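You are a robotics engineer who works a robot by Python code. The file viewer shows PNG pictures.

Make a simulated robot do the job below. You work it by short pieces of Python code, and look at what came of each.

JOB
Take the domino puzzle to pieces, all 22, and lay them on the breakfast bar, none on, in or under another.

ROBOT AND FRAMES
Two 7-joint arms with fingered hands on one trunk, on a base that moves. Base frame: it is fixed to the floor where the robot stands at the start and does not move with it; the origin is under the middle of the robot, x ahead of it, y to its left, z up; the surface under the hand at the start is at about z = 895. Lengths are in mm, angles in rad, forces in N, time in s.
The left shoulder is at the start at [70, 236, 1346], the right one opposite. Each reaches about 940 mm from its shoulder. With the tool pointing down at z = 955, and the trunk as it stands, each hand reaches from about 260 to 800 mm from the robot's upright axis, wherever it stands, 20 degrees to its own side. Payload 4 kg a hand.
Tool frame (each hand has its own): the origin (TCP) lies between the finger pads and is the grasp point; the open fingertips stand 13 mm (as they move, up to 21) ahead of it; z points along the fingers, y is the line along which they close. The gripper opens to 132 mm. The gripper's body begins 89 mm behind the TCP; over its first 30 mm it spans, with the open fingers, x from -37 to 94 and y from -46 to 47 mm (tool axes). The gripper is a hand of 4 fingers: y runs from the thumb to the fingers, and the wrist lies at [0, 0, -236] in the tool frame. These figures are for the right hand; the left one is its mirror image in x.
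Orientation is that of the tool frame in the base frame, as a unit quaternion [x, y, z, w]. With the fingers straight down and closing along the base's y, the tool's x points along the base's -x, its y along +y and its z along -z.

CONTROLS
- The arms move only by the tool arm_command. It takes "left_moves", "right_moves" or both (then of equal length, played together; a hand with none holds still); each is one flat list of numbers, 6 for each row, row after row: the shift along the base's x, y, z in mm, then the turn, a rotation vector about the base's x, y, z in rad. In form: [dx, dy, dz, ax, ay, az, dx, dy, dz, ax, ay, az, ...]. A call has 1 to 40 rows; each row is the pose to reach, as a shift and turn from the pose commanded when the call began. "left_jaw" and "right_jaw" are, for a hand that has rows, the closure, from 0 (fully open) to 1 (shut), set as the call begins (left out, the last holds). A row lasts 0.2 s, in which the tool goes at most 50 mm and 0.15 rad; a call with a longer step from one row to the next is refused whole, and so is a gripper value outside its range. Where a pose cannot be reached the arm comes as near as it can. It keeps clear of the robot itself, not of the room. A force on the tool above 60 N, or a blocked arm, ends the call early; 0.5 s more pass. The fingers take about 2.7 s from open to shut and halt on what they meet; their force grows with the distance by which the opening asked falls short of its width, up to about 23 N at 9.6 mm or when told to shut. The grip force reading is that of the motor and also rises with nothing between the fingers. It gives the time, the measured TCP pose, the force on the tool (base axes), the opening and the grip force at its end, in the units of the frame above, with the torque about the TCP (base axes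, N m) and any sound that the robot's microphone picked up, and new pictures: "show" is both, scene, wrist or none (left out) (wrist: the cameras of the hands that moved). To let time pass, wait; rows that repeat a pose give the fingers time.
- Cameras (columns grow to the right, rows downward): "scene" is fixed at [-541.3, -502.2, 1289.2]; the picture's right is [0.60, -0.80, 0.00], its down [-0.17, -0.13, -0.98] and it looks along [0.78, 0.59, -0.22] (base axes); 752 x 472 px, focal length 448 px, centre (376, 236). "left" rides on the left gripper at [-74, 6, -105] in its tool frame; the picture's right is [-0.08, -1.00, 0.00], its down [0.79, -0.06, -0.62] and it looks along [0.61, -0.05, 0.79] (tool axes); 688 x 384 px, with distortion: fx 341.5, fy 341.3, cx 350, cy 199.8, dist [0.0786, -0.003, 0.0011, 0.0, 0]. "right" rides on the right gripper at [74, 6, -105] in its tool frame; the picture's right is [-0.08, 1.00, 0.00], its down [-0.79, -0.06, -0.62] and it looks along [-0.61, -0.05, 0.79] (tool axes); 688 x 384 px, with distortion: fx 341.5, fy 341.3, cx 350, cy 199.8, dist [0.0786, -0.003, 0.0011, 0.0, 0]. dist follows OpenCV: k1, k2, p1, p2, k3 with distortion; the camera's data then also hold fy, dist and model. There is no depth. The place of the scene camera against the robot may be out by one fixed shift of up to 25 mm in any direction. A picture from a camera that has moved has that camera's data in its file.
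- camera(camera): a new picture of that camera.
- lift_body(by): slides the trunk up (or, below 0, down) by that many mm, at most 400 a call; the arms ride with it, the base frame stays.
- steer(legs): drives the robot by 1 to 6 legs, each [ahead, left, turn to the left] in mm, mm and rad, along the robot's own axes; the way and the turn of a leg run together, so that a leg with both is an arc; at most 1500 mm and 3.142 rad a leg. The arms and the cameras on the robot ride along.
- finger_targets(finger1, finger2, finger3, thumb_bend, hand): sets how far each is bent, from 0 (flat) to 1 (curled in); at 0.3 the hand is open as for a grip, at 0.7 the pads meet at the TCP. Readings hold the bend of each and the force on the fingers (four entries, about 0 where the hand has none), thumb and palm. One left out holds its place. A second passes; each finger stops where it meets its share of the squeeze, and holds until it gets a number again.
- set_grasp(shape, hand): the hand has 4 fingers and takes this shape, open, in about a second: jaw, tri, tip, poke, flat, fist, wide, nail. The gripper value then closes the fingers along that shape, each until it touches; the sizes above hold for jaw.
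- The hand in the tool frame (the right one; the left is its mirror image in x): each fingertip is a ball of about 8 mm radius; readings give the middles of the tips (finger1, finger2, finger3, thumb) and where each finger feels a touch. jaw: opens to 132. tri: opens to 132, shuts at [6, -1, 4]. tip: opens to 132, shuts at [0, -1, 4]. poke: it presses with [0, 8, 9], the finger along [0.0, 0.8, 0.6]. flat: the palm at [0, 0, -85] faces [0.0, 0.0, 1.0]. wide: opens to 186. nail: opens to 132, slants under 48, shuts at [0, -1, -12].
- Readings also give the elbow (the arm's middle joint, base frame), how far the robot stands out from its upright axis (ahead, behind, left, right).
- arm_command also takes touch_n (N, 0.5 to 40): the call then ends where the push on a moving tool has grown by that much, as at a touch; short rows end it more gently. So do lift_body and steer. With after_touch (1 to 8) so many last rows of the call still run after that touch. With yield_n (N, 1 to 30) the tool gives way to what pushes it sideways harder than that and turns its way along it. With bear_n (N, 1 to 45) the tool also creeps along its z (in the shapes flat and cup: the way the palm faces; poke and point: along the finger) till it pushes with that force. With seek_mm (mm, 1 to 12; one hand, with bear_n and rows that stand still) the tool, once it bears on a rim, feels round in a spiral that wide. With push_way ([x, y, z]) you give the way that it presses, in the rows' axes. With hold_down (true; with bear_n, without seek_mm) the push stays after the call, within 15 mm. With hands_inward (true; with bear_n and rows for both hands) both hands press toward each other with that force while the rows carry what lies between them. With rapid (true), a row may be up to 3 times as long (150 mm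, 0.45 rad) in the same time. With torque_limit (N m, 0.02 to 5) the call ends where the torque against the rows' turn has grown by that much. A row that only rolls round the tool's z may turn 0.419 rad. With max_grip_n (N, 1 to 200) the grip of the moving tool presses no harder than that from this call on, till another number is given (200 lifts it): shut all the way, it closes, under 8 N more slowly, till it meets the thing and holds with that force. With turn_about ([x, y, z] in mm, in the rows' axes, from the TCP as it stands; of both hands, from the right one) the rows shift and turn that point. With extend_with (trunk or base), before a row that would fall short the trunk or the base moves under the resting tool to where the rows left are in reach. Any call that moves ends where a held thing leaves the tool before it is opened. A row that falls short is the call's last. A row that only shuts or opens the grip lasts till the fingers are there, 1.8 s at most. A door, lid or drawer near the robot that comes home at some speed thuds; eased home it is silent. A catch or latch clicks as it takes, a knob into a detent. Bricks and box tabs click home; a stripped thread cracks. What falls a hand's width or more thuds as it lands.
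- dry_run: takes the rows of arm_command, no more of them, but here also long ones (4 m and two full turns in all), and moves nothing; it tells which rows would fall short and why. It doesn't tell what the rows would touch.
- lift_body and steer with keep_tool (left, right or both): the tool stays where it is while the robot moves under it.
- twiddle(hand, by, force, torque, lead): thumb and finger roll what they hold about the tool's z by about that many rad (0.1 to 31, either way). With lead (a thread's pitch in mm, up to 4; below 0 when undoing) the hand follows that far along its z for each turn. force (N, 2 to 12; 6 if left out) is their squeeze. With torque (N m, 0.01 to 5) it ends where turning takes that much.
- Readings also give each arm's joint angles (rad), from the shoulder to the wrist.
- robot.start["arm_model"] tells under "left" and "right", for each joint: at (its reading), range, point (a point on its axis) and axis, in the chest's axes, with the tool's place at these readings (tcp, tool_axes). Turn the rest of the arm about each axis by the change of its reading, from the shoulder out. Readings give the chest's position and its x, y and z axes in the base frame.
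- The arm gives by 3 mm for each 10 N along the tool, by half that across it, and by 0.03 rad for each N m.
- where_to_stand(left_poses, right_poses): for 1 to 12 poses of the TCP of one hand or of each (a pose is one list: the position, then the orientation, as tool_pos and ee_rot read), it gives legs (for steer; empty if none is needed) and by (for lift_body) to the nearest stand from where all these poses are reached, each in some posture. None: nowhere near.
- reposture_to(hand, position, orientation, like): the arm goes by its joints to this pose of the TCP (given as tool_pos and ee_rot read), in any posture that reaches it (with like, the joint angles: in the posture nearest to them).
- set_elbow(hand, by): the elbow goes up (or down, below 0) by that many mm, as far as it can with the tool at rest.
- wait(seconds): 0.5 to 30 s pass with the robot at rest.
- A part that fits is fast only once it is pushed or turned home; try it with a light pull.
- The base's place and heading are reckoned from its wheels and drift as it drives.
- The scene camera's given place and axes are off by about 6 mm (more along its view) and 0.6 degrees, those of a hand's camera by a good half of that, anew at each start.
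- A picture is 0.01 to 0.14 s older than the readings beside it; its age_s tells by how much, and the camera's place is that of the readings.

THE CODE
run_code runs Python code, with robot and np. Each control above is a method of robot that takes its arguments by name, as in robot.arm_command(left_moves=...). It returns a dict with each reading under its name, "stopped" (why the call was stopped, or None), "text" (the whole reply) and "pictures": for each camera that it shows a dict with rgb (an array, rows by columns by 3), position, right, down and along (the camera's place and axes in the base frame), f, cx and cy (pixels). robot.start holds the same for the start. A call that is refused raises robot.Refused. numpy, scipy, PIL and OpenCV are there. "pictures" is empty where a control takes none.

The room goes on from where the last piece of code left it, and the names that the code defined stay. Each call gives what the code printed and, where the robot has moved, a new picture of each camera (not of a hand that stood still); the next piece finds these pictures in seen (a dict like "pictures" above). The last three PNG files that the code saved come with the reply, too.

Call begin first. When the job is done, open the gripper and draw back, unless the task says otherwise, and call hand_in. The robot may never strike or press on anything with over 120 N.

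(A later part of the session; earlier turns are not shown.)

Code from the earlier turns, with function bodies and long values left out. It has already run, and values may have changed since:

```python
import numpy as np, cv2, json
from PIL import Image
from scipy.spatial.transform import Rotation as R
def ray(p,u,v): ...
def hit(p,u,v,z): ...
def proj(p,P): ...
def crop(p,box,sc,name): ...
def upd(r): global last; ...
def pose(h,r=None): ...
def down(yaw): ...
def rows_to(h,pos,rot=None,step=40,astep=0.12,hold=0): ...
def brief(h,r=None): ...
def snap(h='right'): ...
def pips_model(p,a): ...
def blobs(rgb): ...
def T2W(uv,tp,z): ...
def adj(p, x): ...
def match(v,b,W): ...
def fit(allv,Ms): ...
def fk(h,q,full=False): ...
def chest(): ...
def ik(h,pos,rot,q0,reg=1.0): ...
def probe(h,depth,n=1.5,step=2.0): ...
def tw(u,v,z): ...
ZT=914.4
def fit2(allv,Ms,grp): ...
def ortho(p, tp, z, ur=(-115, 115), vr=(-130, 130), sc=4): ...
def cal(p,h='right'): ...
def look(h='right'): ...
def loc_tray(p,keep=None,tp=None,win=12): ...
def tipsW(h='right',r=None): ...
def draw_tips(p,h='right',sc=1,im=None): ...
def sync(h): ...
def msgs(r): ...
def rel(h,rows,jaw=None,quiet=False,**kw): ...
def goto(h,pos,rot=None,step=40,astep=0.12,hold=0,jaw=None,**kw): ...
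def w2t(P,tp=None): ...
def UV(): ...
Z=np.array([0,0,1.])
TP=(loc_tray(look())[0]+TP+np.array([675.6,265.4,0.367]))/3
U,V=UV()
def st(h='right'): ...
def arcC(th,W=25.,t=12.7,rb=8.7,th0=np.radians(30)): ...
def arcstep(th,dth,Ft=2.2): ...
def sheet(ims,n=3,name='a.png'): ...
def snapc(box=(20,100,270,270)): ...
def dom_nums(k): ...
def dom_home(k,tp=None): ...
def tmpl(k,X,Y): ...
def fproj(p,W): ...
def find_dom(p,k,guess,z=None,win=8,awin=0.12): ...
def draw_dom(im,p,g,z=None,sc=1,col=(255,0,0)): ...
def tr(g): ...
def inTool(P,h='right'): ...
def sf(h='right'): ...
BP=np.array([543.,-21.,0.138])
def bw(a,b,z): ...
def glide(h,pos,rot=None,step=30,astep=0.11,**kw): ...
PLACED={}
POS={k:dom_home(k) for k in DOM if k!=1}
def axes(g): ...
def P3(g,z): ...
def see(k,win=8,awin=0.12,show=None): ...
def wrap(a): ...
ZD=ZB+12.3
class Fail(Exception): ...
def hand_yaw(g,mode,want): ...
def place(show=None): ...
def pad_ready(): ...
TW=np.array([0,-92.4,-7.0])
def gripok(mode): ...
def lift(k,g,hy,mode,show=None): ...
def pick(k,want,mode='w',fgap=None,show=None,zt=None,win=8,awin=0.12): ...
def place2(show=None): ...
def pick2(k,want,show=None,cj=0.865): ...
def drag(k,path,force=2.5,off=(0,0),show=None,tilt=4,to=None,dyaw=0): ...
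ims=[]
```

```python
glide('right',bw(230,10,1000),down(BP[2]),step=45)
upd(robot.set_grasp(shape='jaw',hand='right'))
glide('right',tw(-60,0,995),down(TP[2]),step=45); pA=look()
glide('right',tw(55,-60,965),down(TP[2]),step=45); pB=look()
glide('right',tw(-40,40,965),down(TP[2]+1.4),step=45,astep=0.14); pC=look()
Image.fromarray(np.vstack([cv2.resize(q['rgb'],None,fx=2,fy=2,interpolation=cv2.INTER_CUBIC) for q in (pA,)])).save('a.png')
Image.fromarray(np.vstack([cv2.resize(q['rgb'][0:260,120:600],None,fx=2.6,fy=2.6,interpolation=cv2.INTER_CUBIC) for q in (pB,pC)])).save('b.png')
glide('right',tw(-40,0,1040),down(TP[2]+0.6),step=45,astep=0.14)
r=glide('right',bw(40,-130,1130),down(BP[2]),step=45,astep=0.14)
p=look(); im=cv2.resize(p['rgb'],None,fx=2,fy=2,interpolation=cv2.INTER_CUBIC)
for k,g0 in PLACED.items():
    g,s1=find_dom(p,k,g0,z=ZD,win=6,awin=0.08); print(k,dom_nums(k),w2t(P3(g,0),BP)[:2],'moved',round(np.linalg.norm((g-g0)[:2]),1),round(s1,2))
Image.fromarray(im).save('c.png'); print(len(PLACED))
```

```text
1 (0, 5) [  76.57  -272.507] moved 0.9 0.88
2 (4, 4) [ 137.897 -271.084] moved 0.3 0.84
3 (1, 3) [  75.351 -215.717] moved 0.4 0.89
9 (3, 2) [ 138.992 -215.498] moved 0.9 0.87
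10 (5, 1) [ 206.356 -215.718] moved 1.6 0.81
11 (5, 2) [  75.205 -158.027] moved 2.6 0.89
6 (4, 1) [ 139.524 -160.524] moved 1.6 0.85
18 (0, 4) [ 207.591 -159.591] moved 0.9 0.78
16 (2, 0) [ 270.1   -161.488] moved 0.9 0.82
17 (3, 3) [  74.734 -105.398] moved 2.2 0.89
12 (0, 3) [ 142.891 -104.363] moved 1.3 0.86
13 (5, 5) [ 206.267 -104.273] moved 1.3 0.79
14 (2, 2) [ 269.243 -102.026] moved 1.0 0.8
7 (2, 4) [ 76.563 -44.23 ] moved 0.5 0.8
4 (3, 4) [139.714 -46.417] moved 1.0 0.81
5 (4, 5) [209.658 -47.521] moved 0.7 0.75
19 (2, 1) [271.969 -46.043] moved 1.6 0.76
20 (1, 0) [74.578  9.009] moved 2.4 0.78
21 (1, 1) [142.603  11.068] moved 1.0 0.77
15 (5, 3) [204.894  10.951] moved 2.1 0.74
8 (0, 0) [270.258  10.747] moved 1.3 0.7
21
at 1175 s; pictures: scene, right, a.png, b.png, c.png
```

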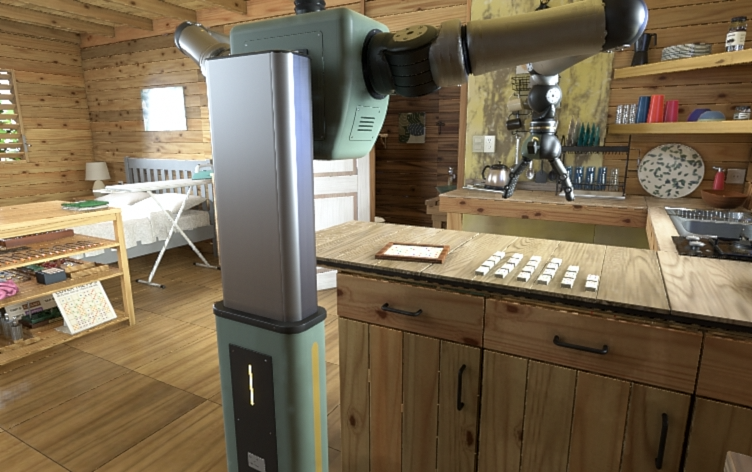

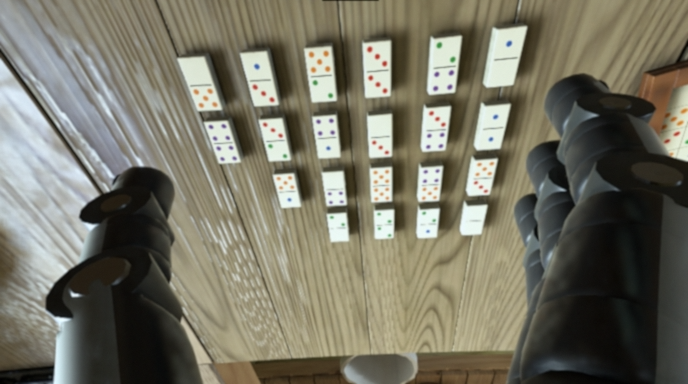

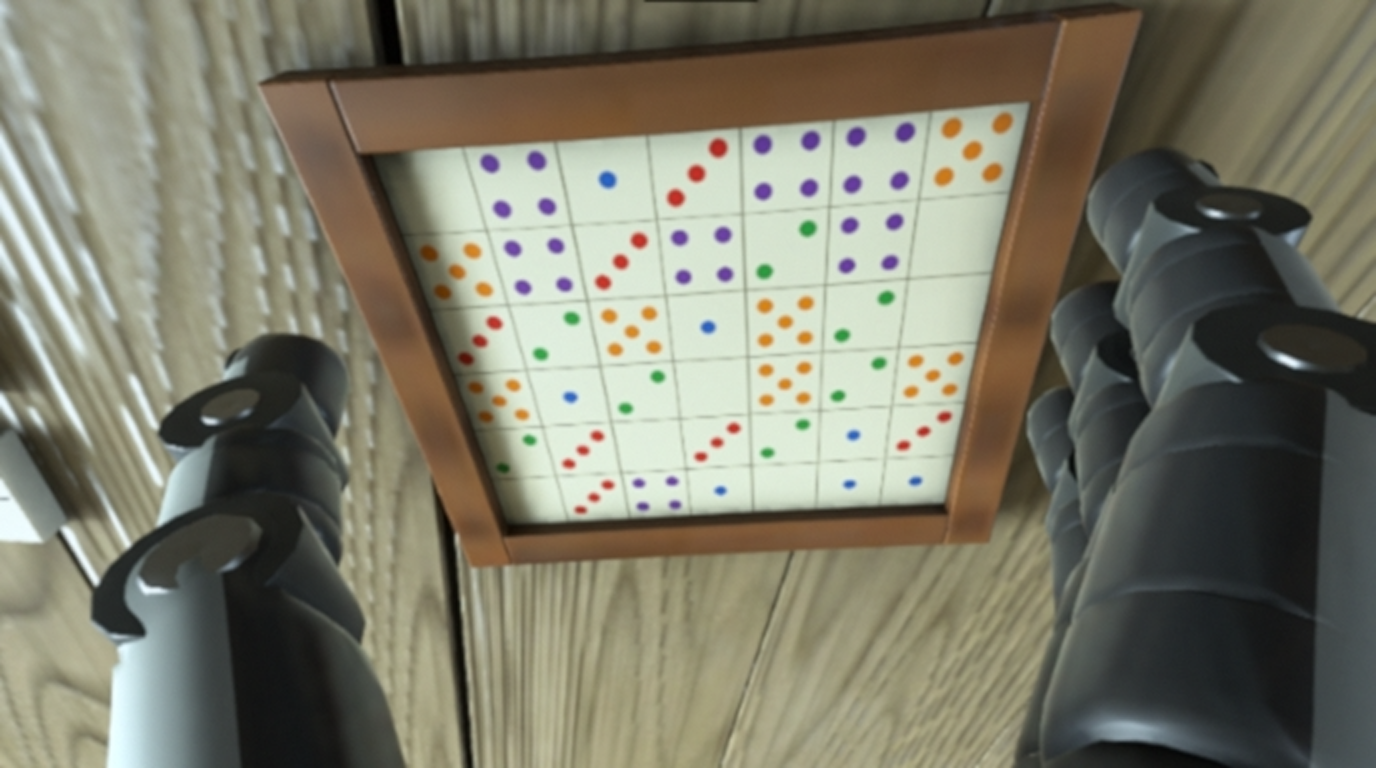

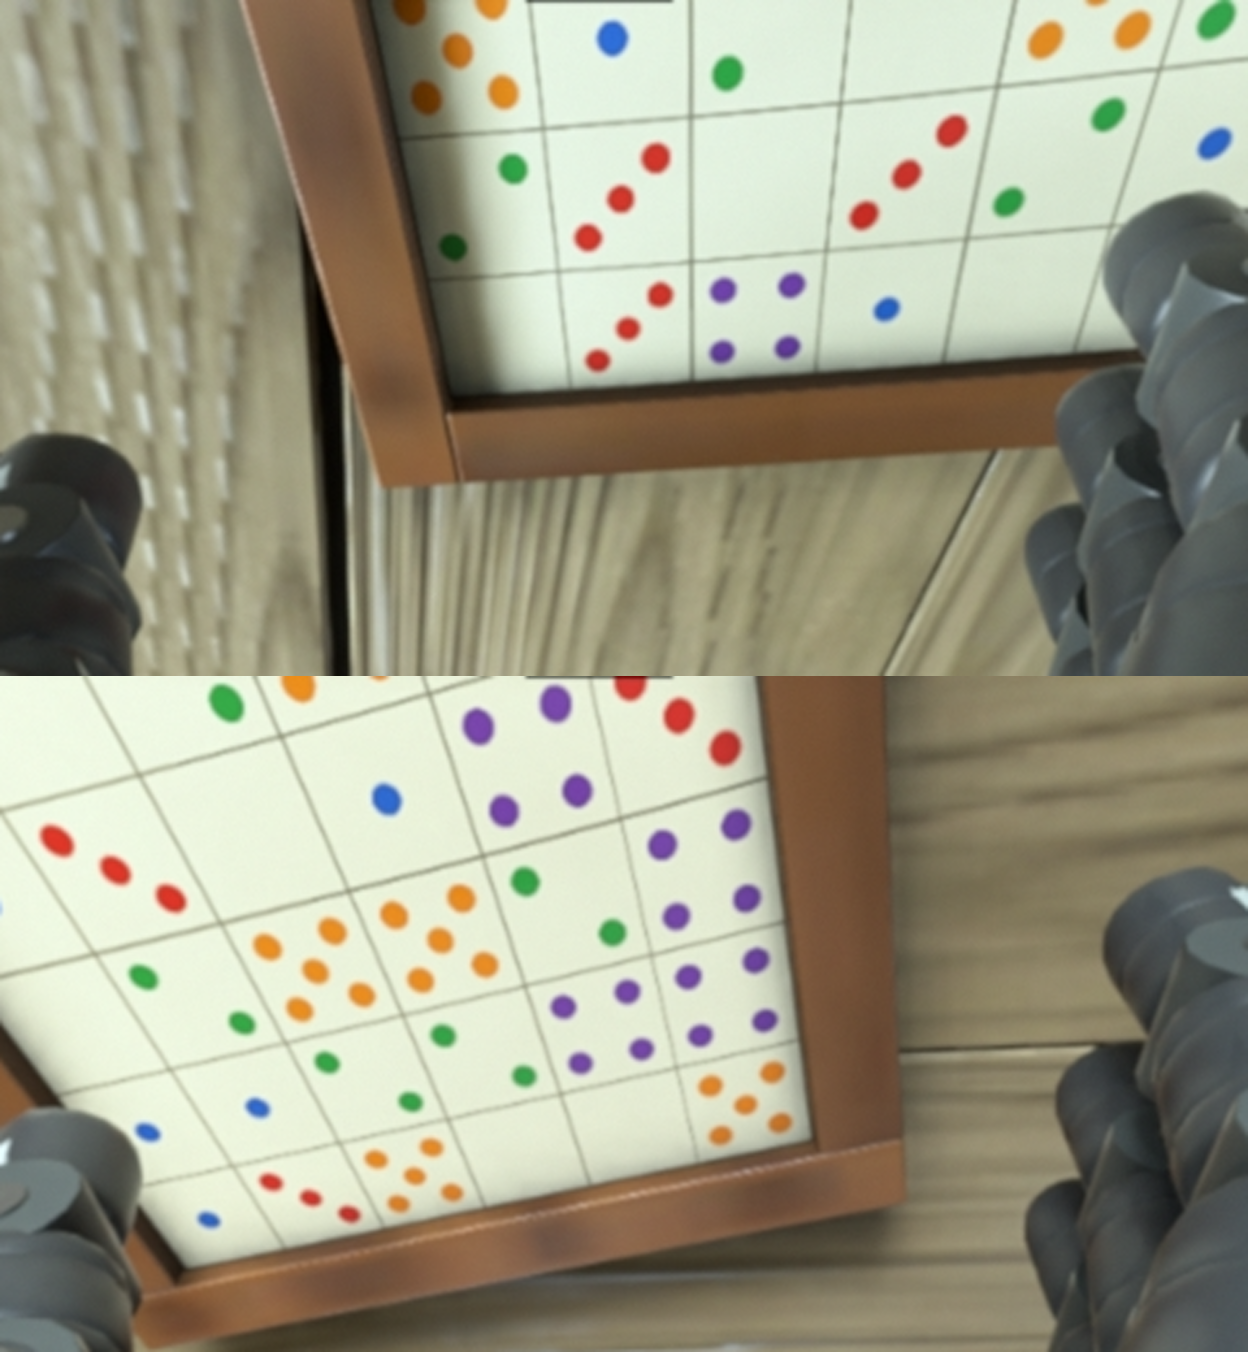

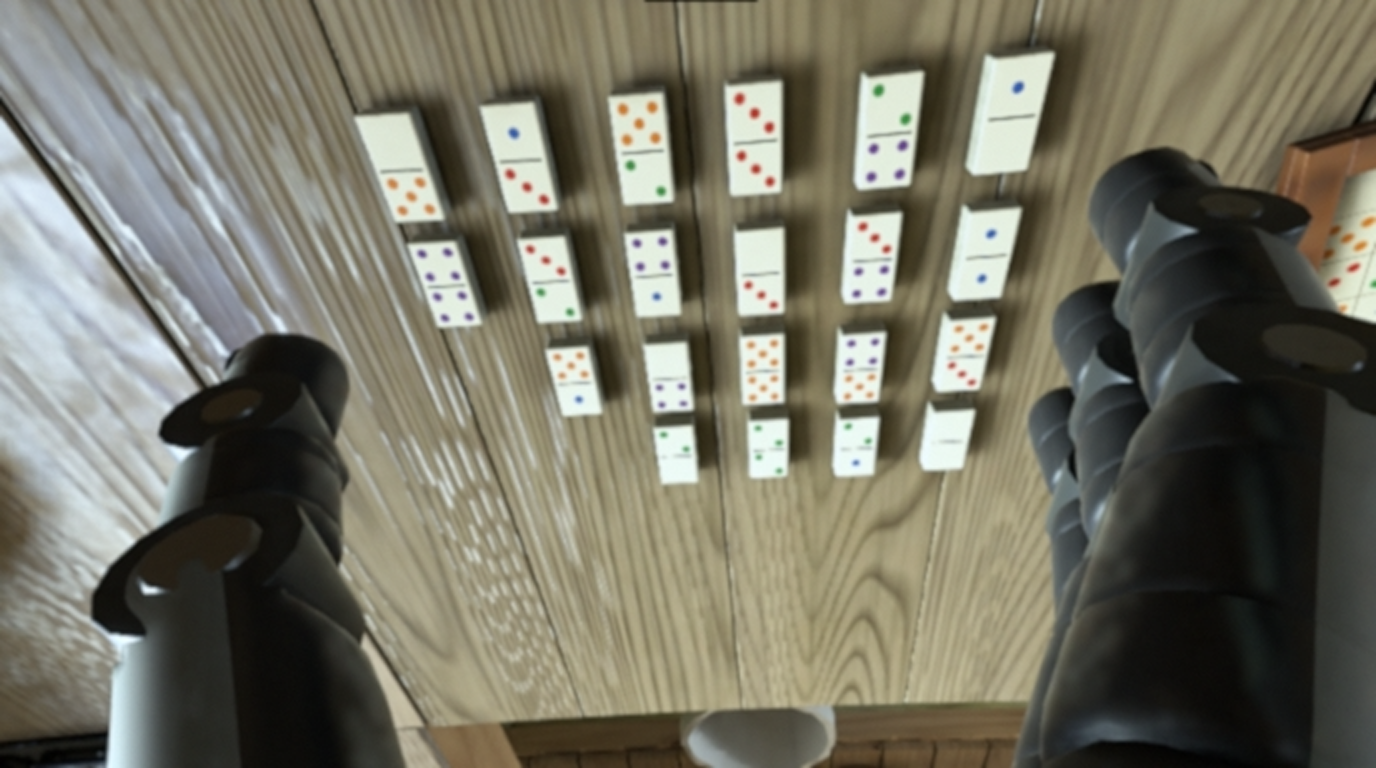

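```python
r=glide('right',bw(-50,-60,1160),down(BP[2]),step=45); brief('right'); brief('left')
upd(robot.wait(seconds=2))
p=look(); crop(p,(0,0,688,384),2,'a.png')
r=robot.camera(camera='scene'); crop(r['pictures']['scene'],(300,190,752,340),3,'b.png')
```

```text
right t 1175.8 pos [501.4, -88.1, 1157.4] q [-0.069, 0.998, -0.002, 0.0] F [-0.1, -0.3, 0.1] w 131.5 g 0.0 ff [0.0, 0.1, 0.0, 0.0, 0.0, 0.1]
left t 1175.8 pos [502.2, 640.0, 1195.4] q [0.813, -0.583, -0.001, 0.001] F [0.2, -0.1, 0.9] w 131.8 g 0.1 ff [0.0, 0.0, 0.0, 0.1, 0.0, 0.0]
at 1178 s; pictures: scene, right, a.png, b.png
```

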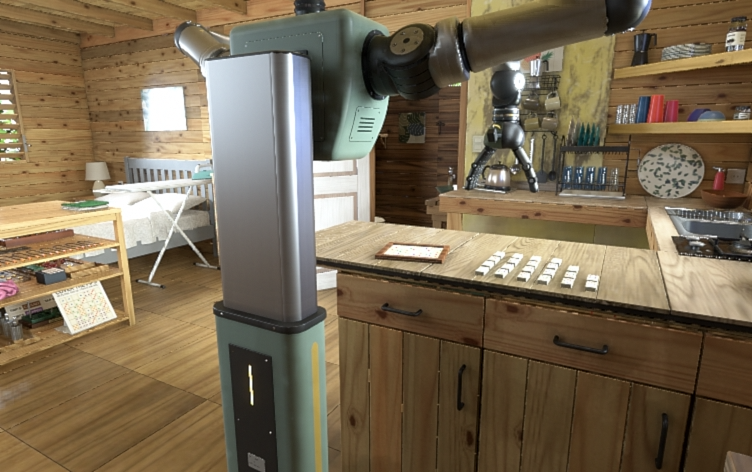

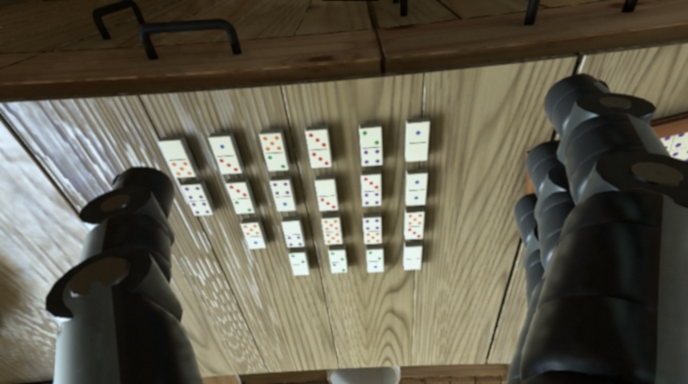

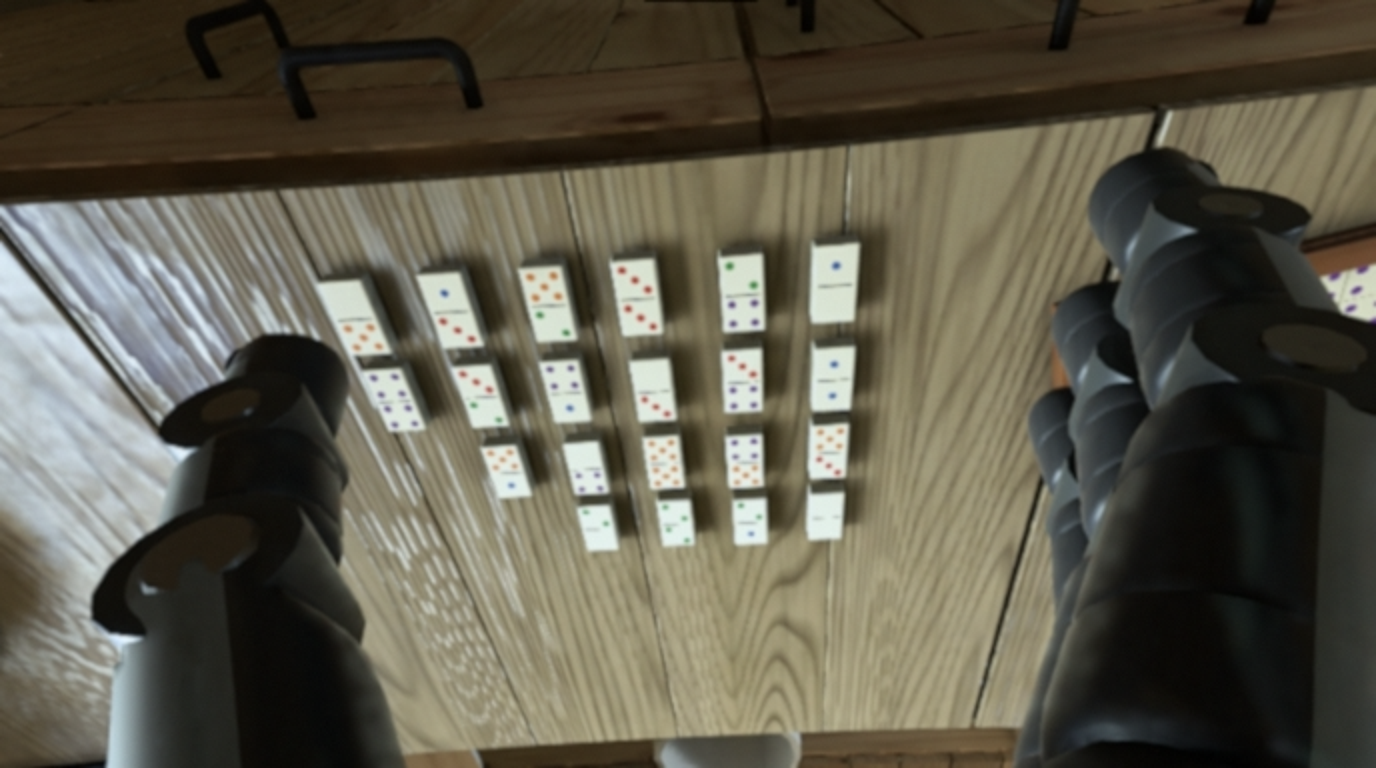

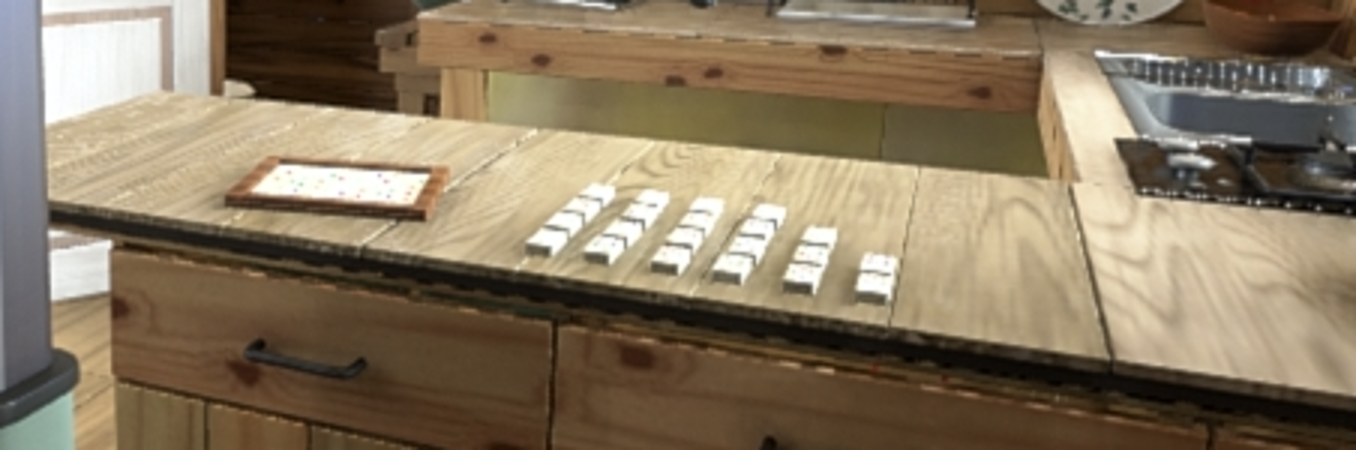

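Request:
hand_in()

```text
Handed in.
```

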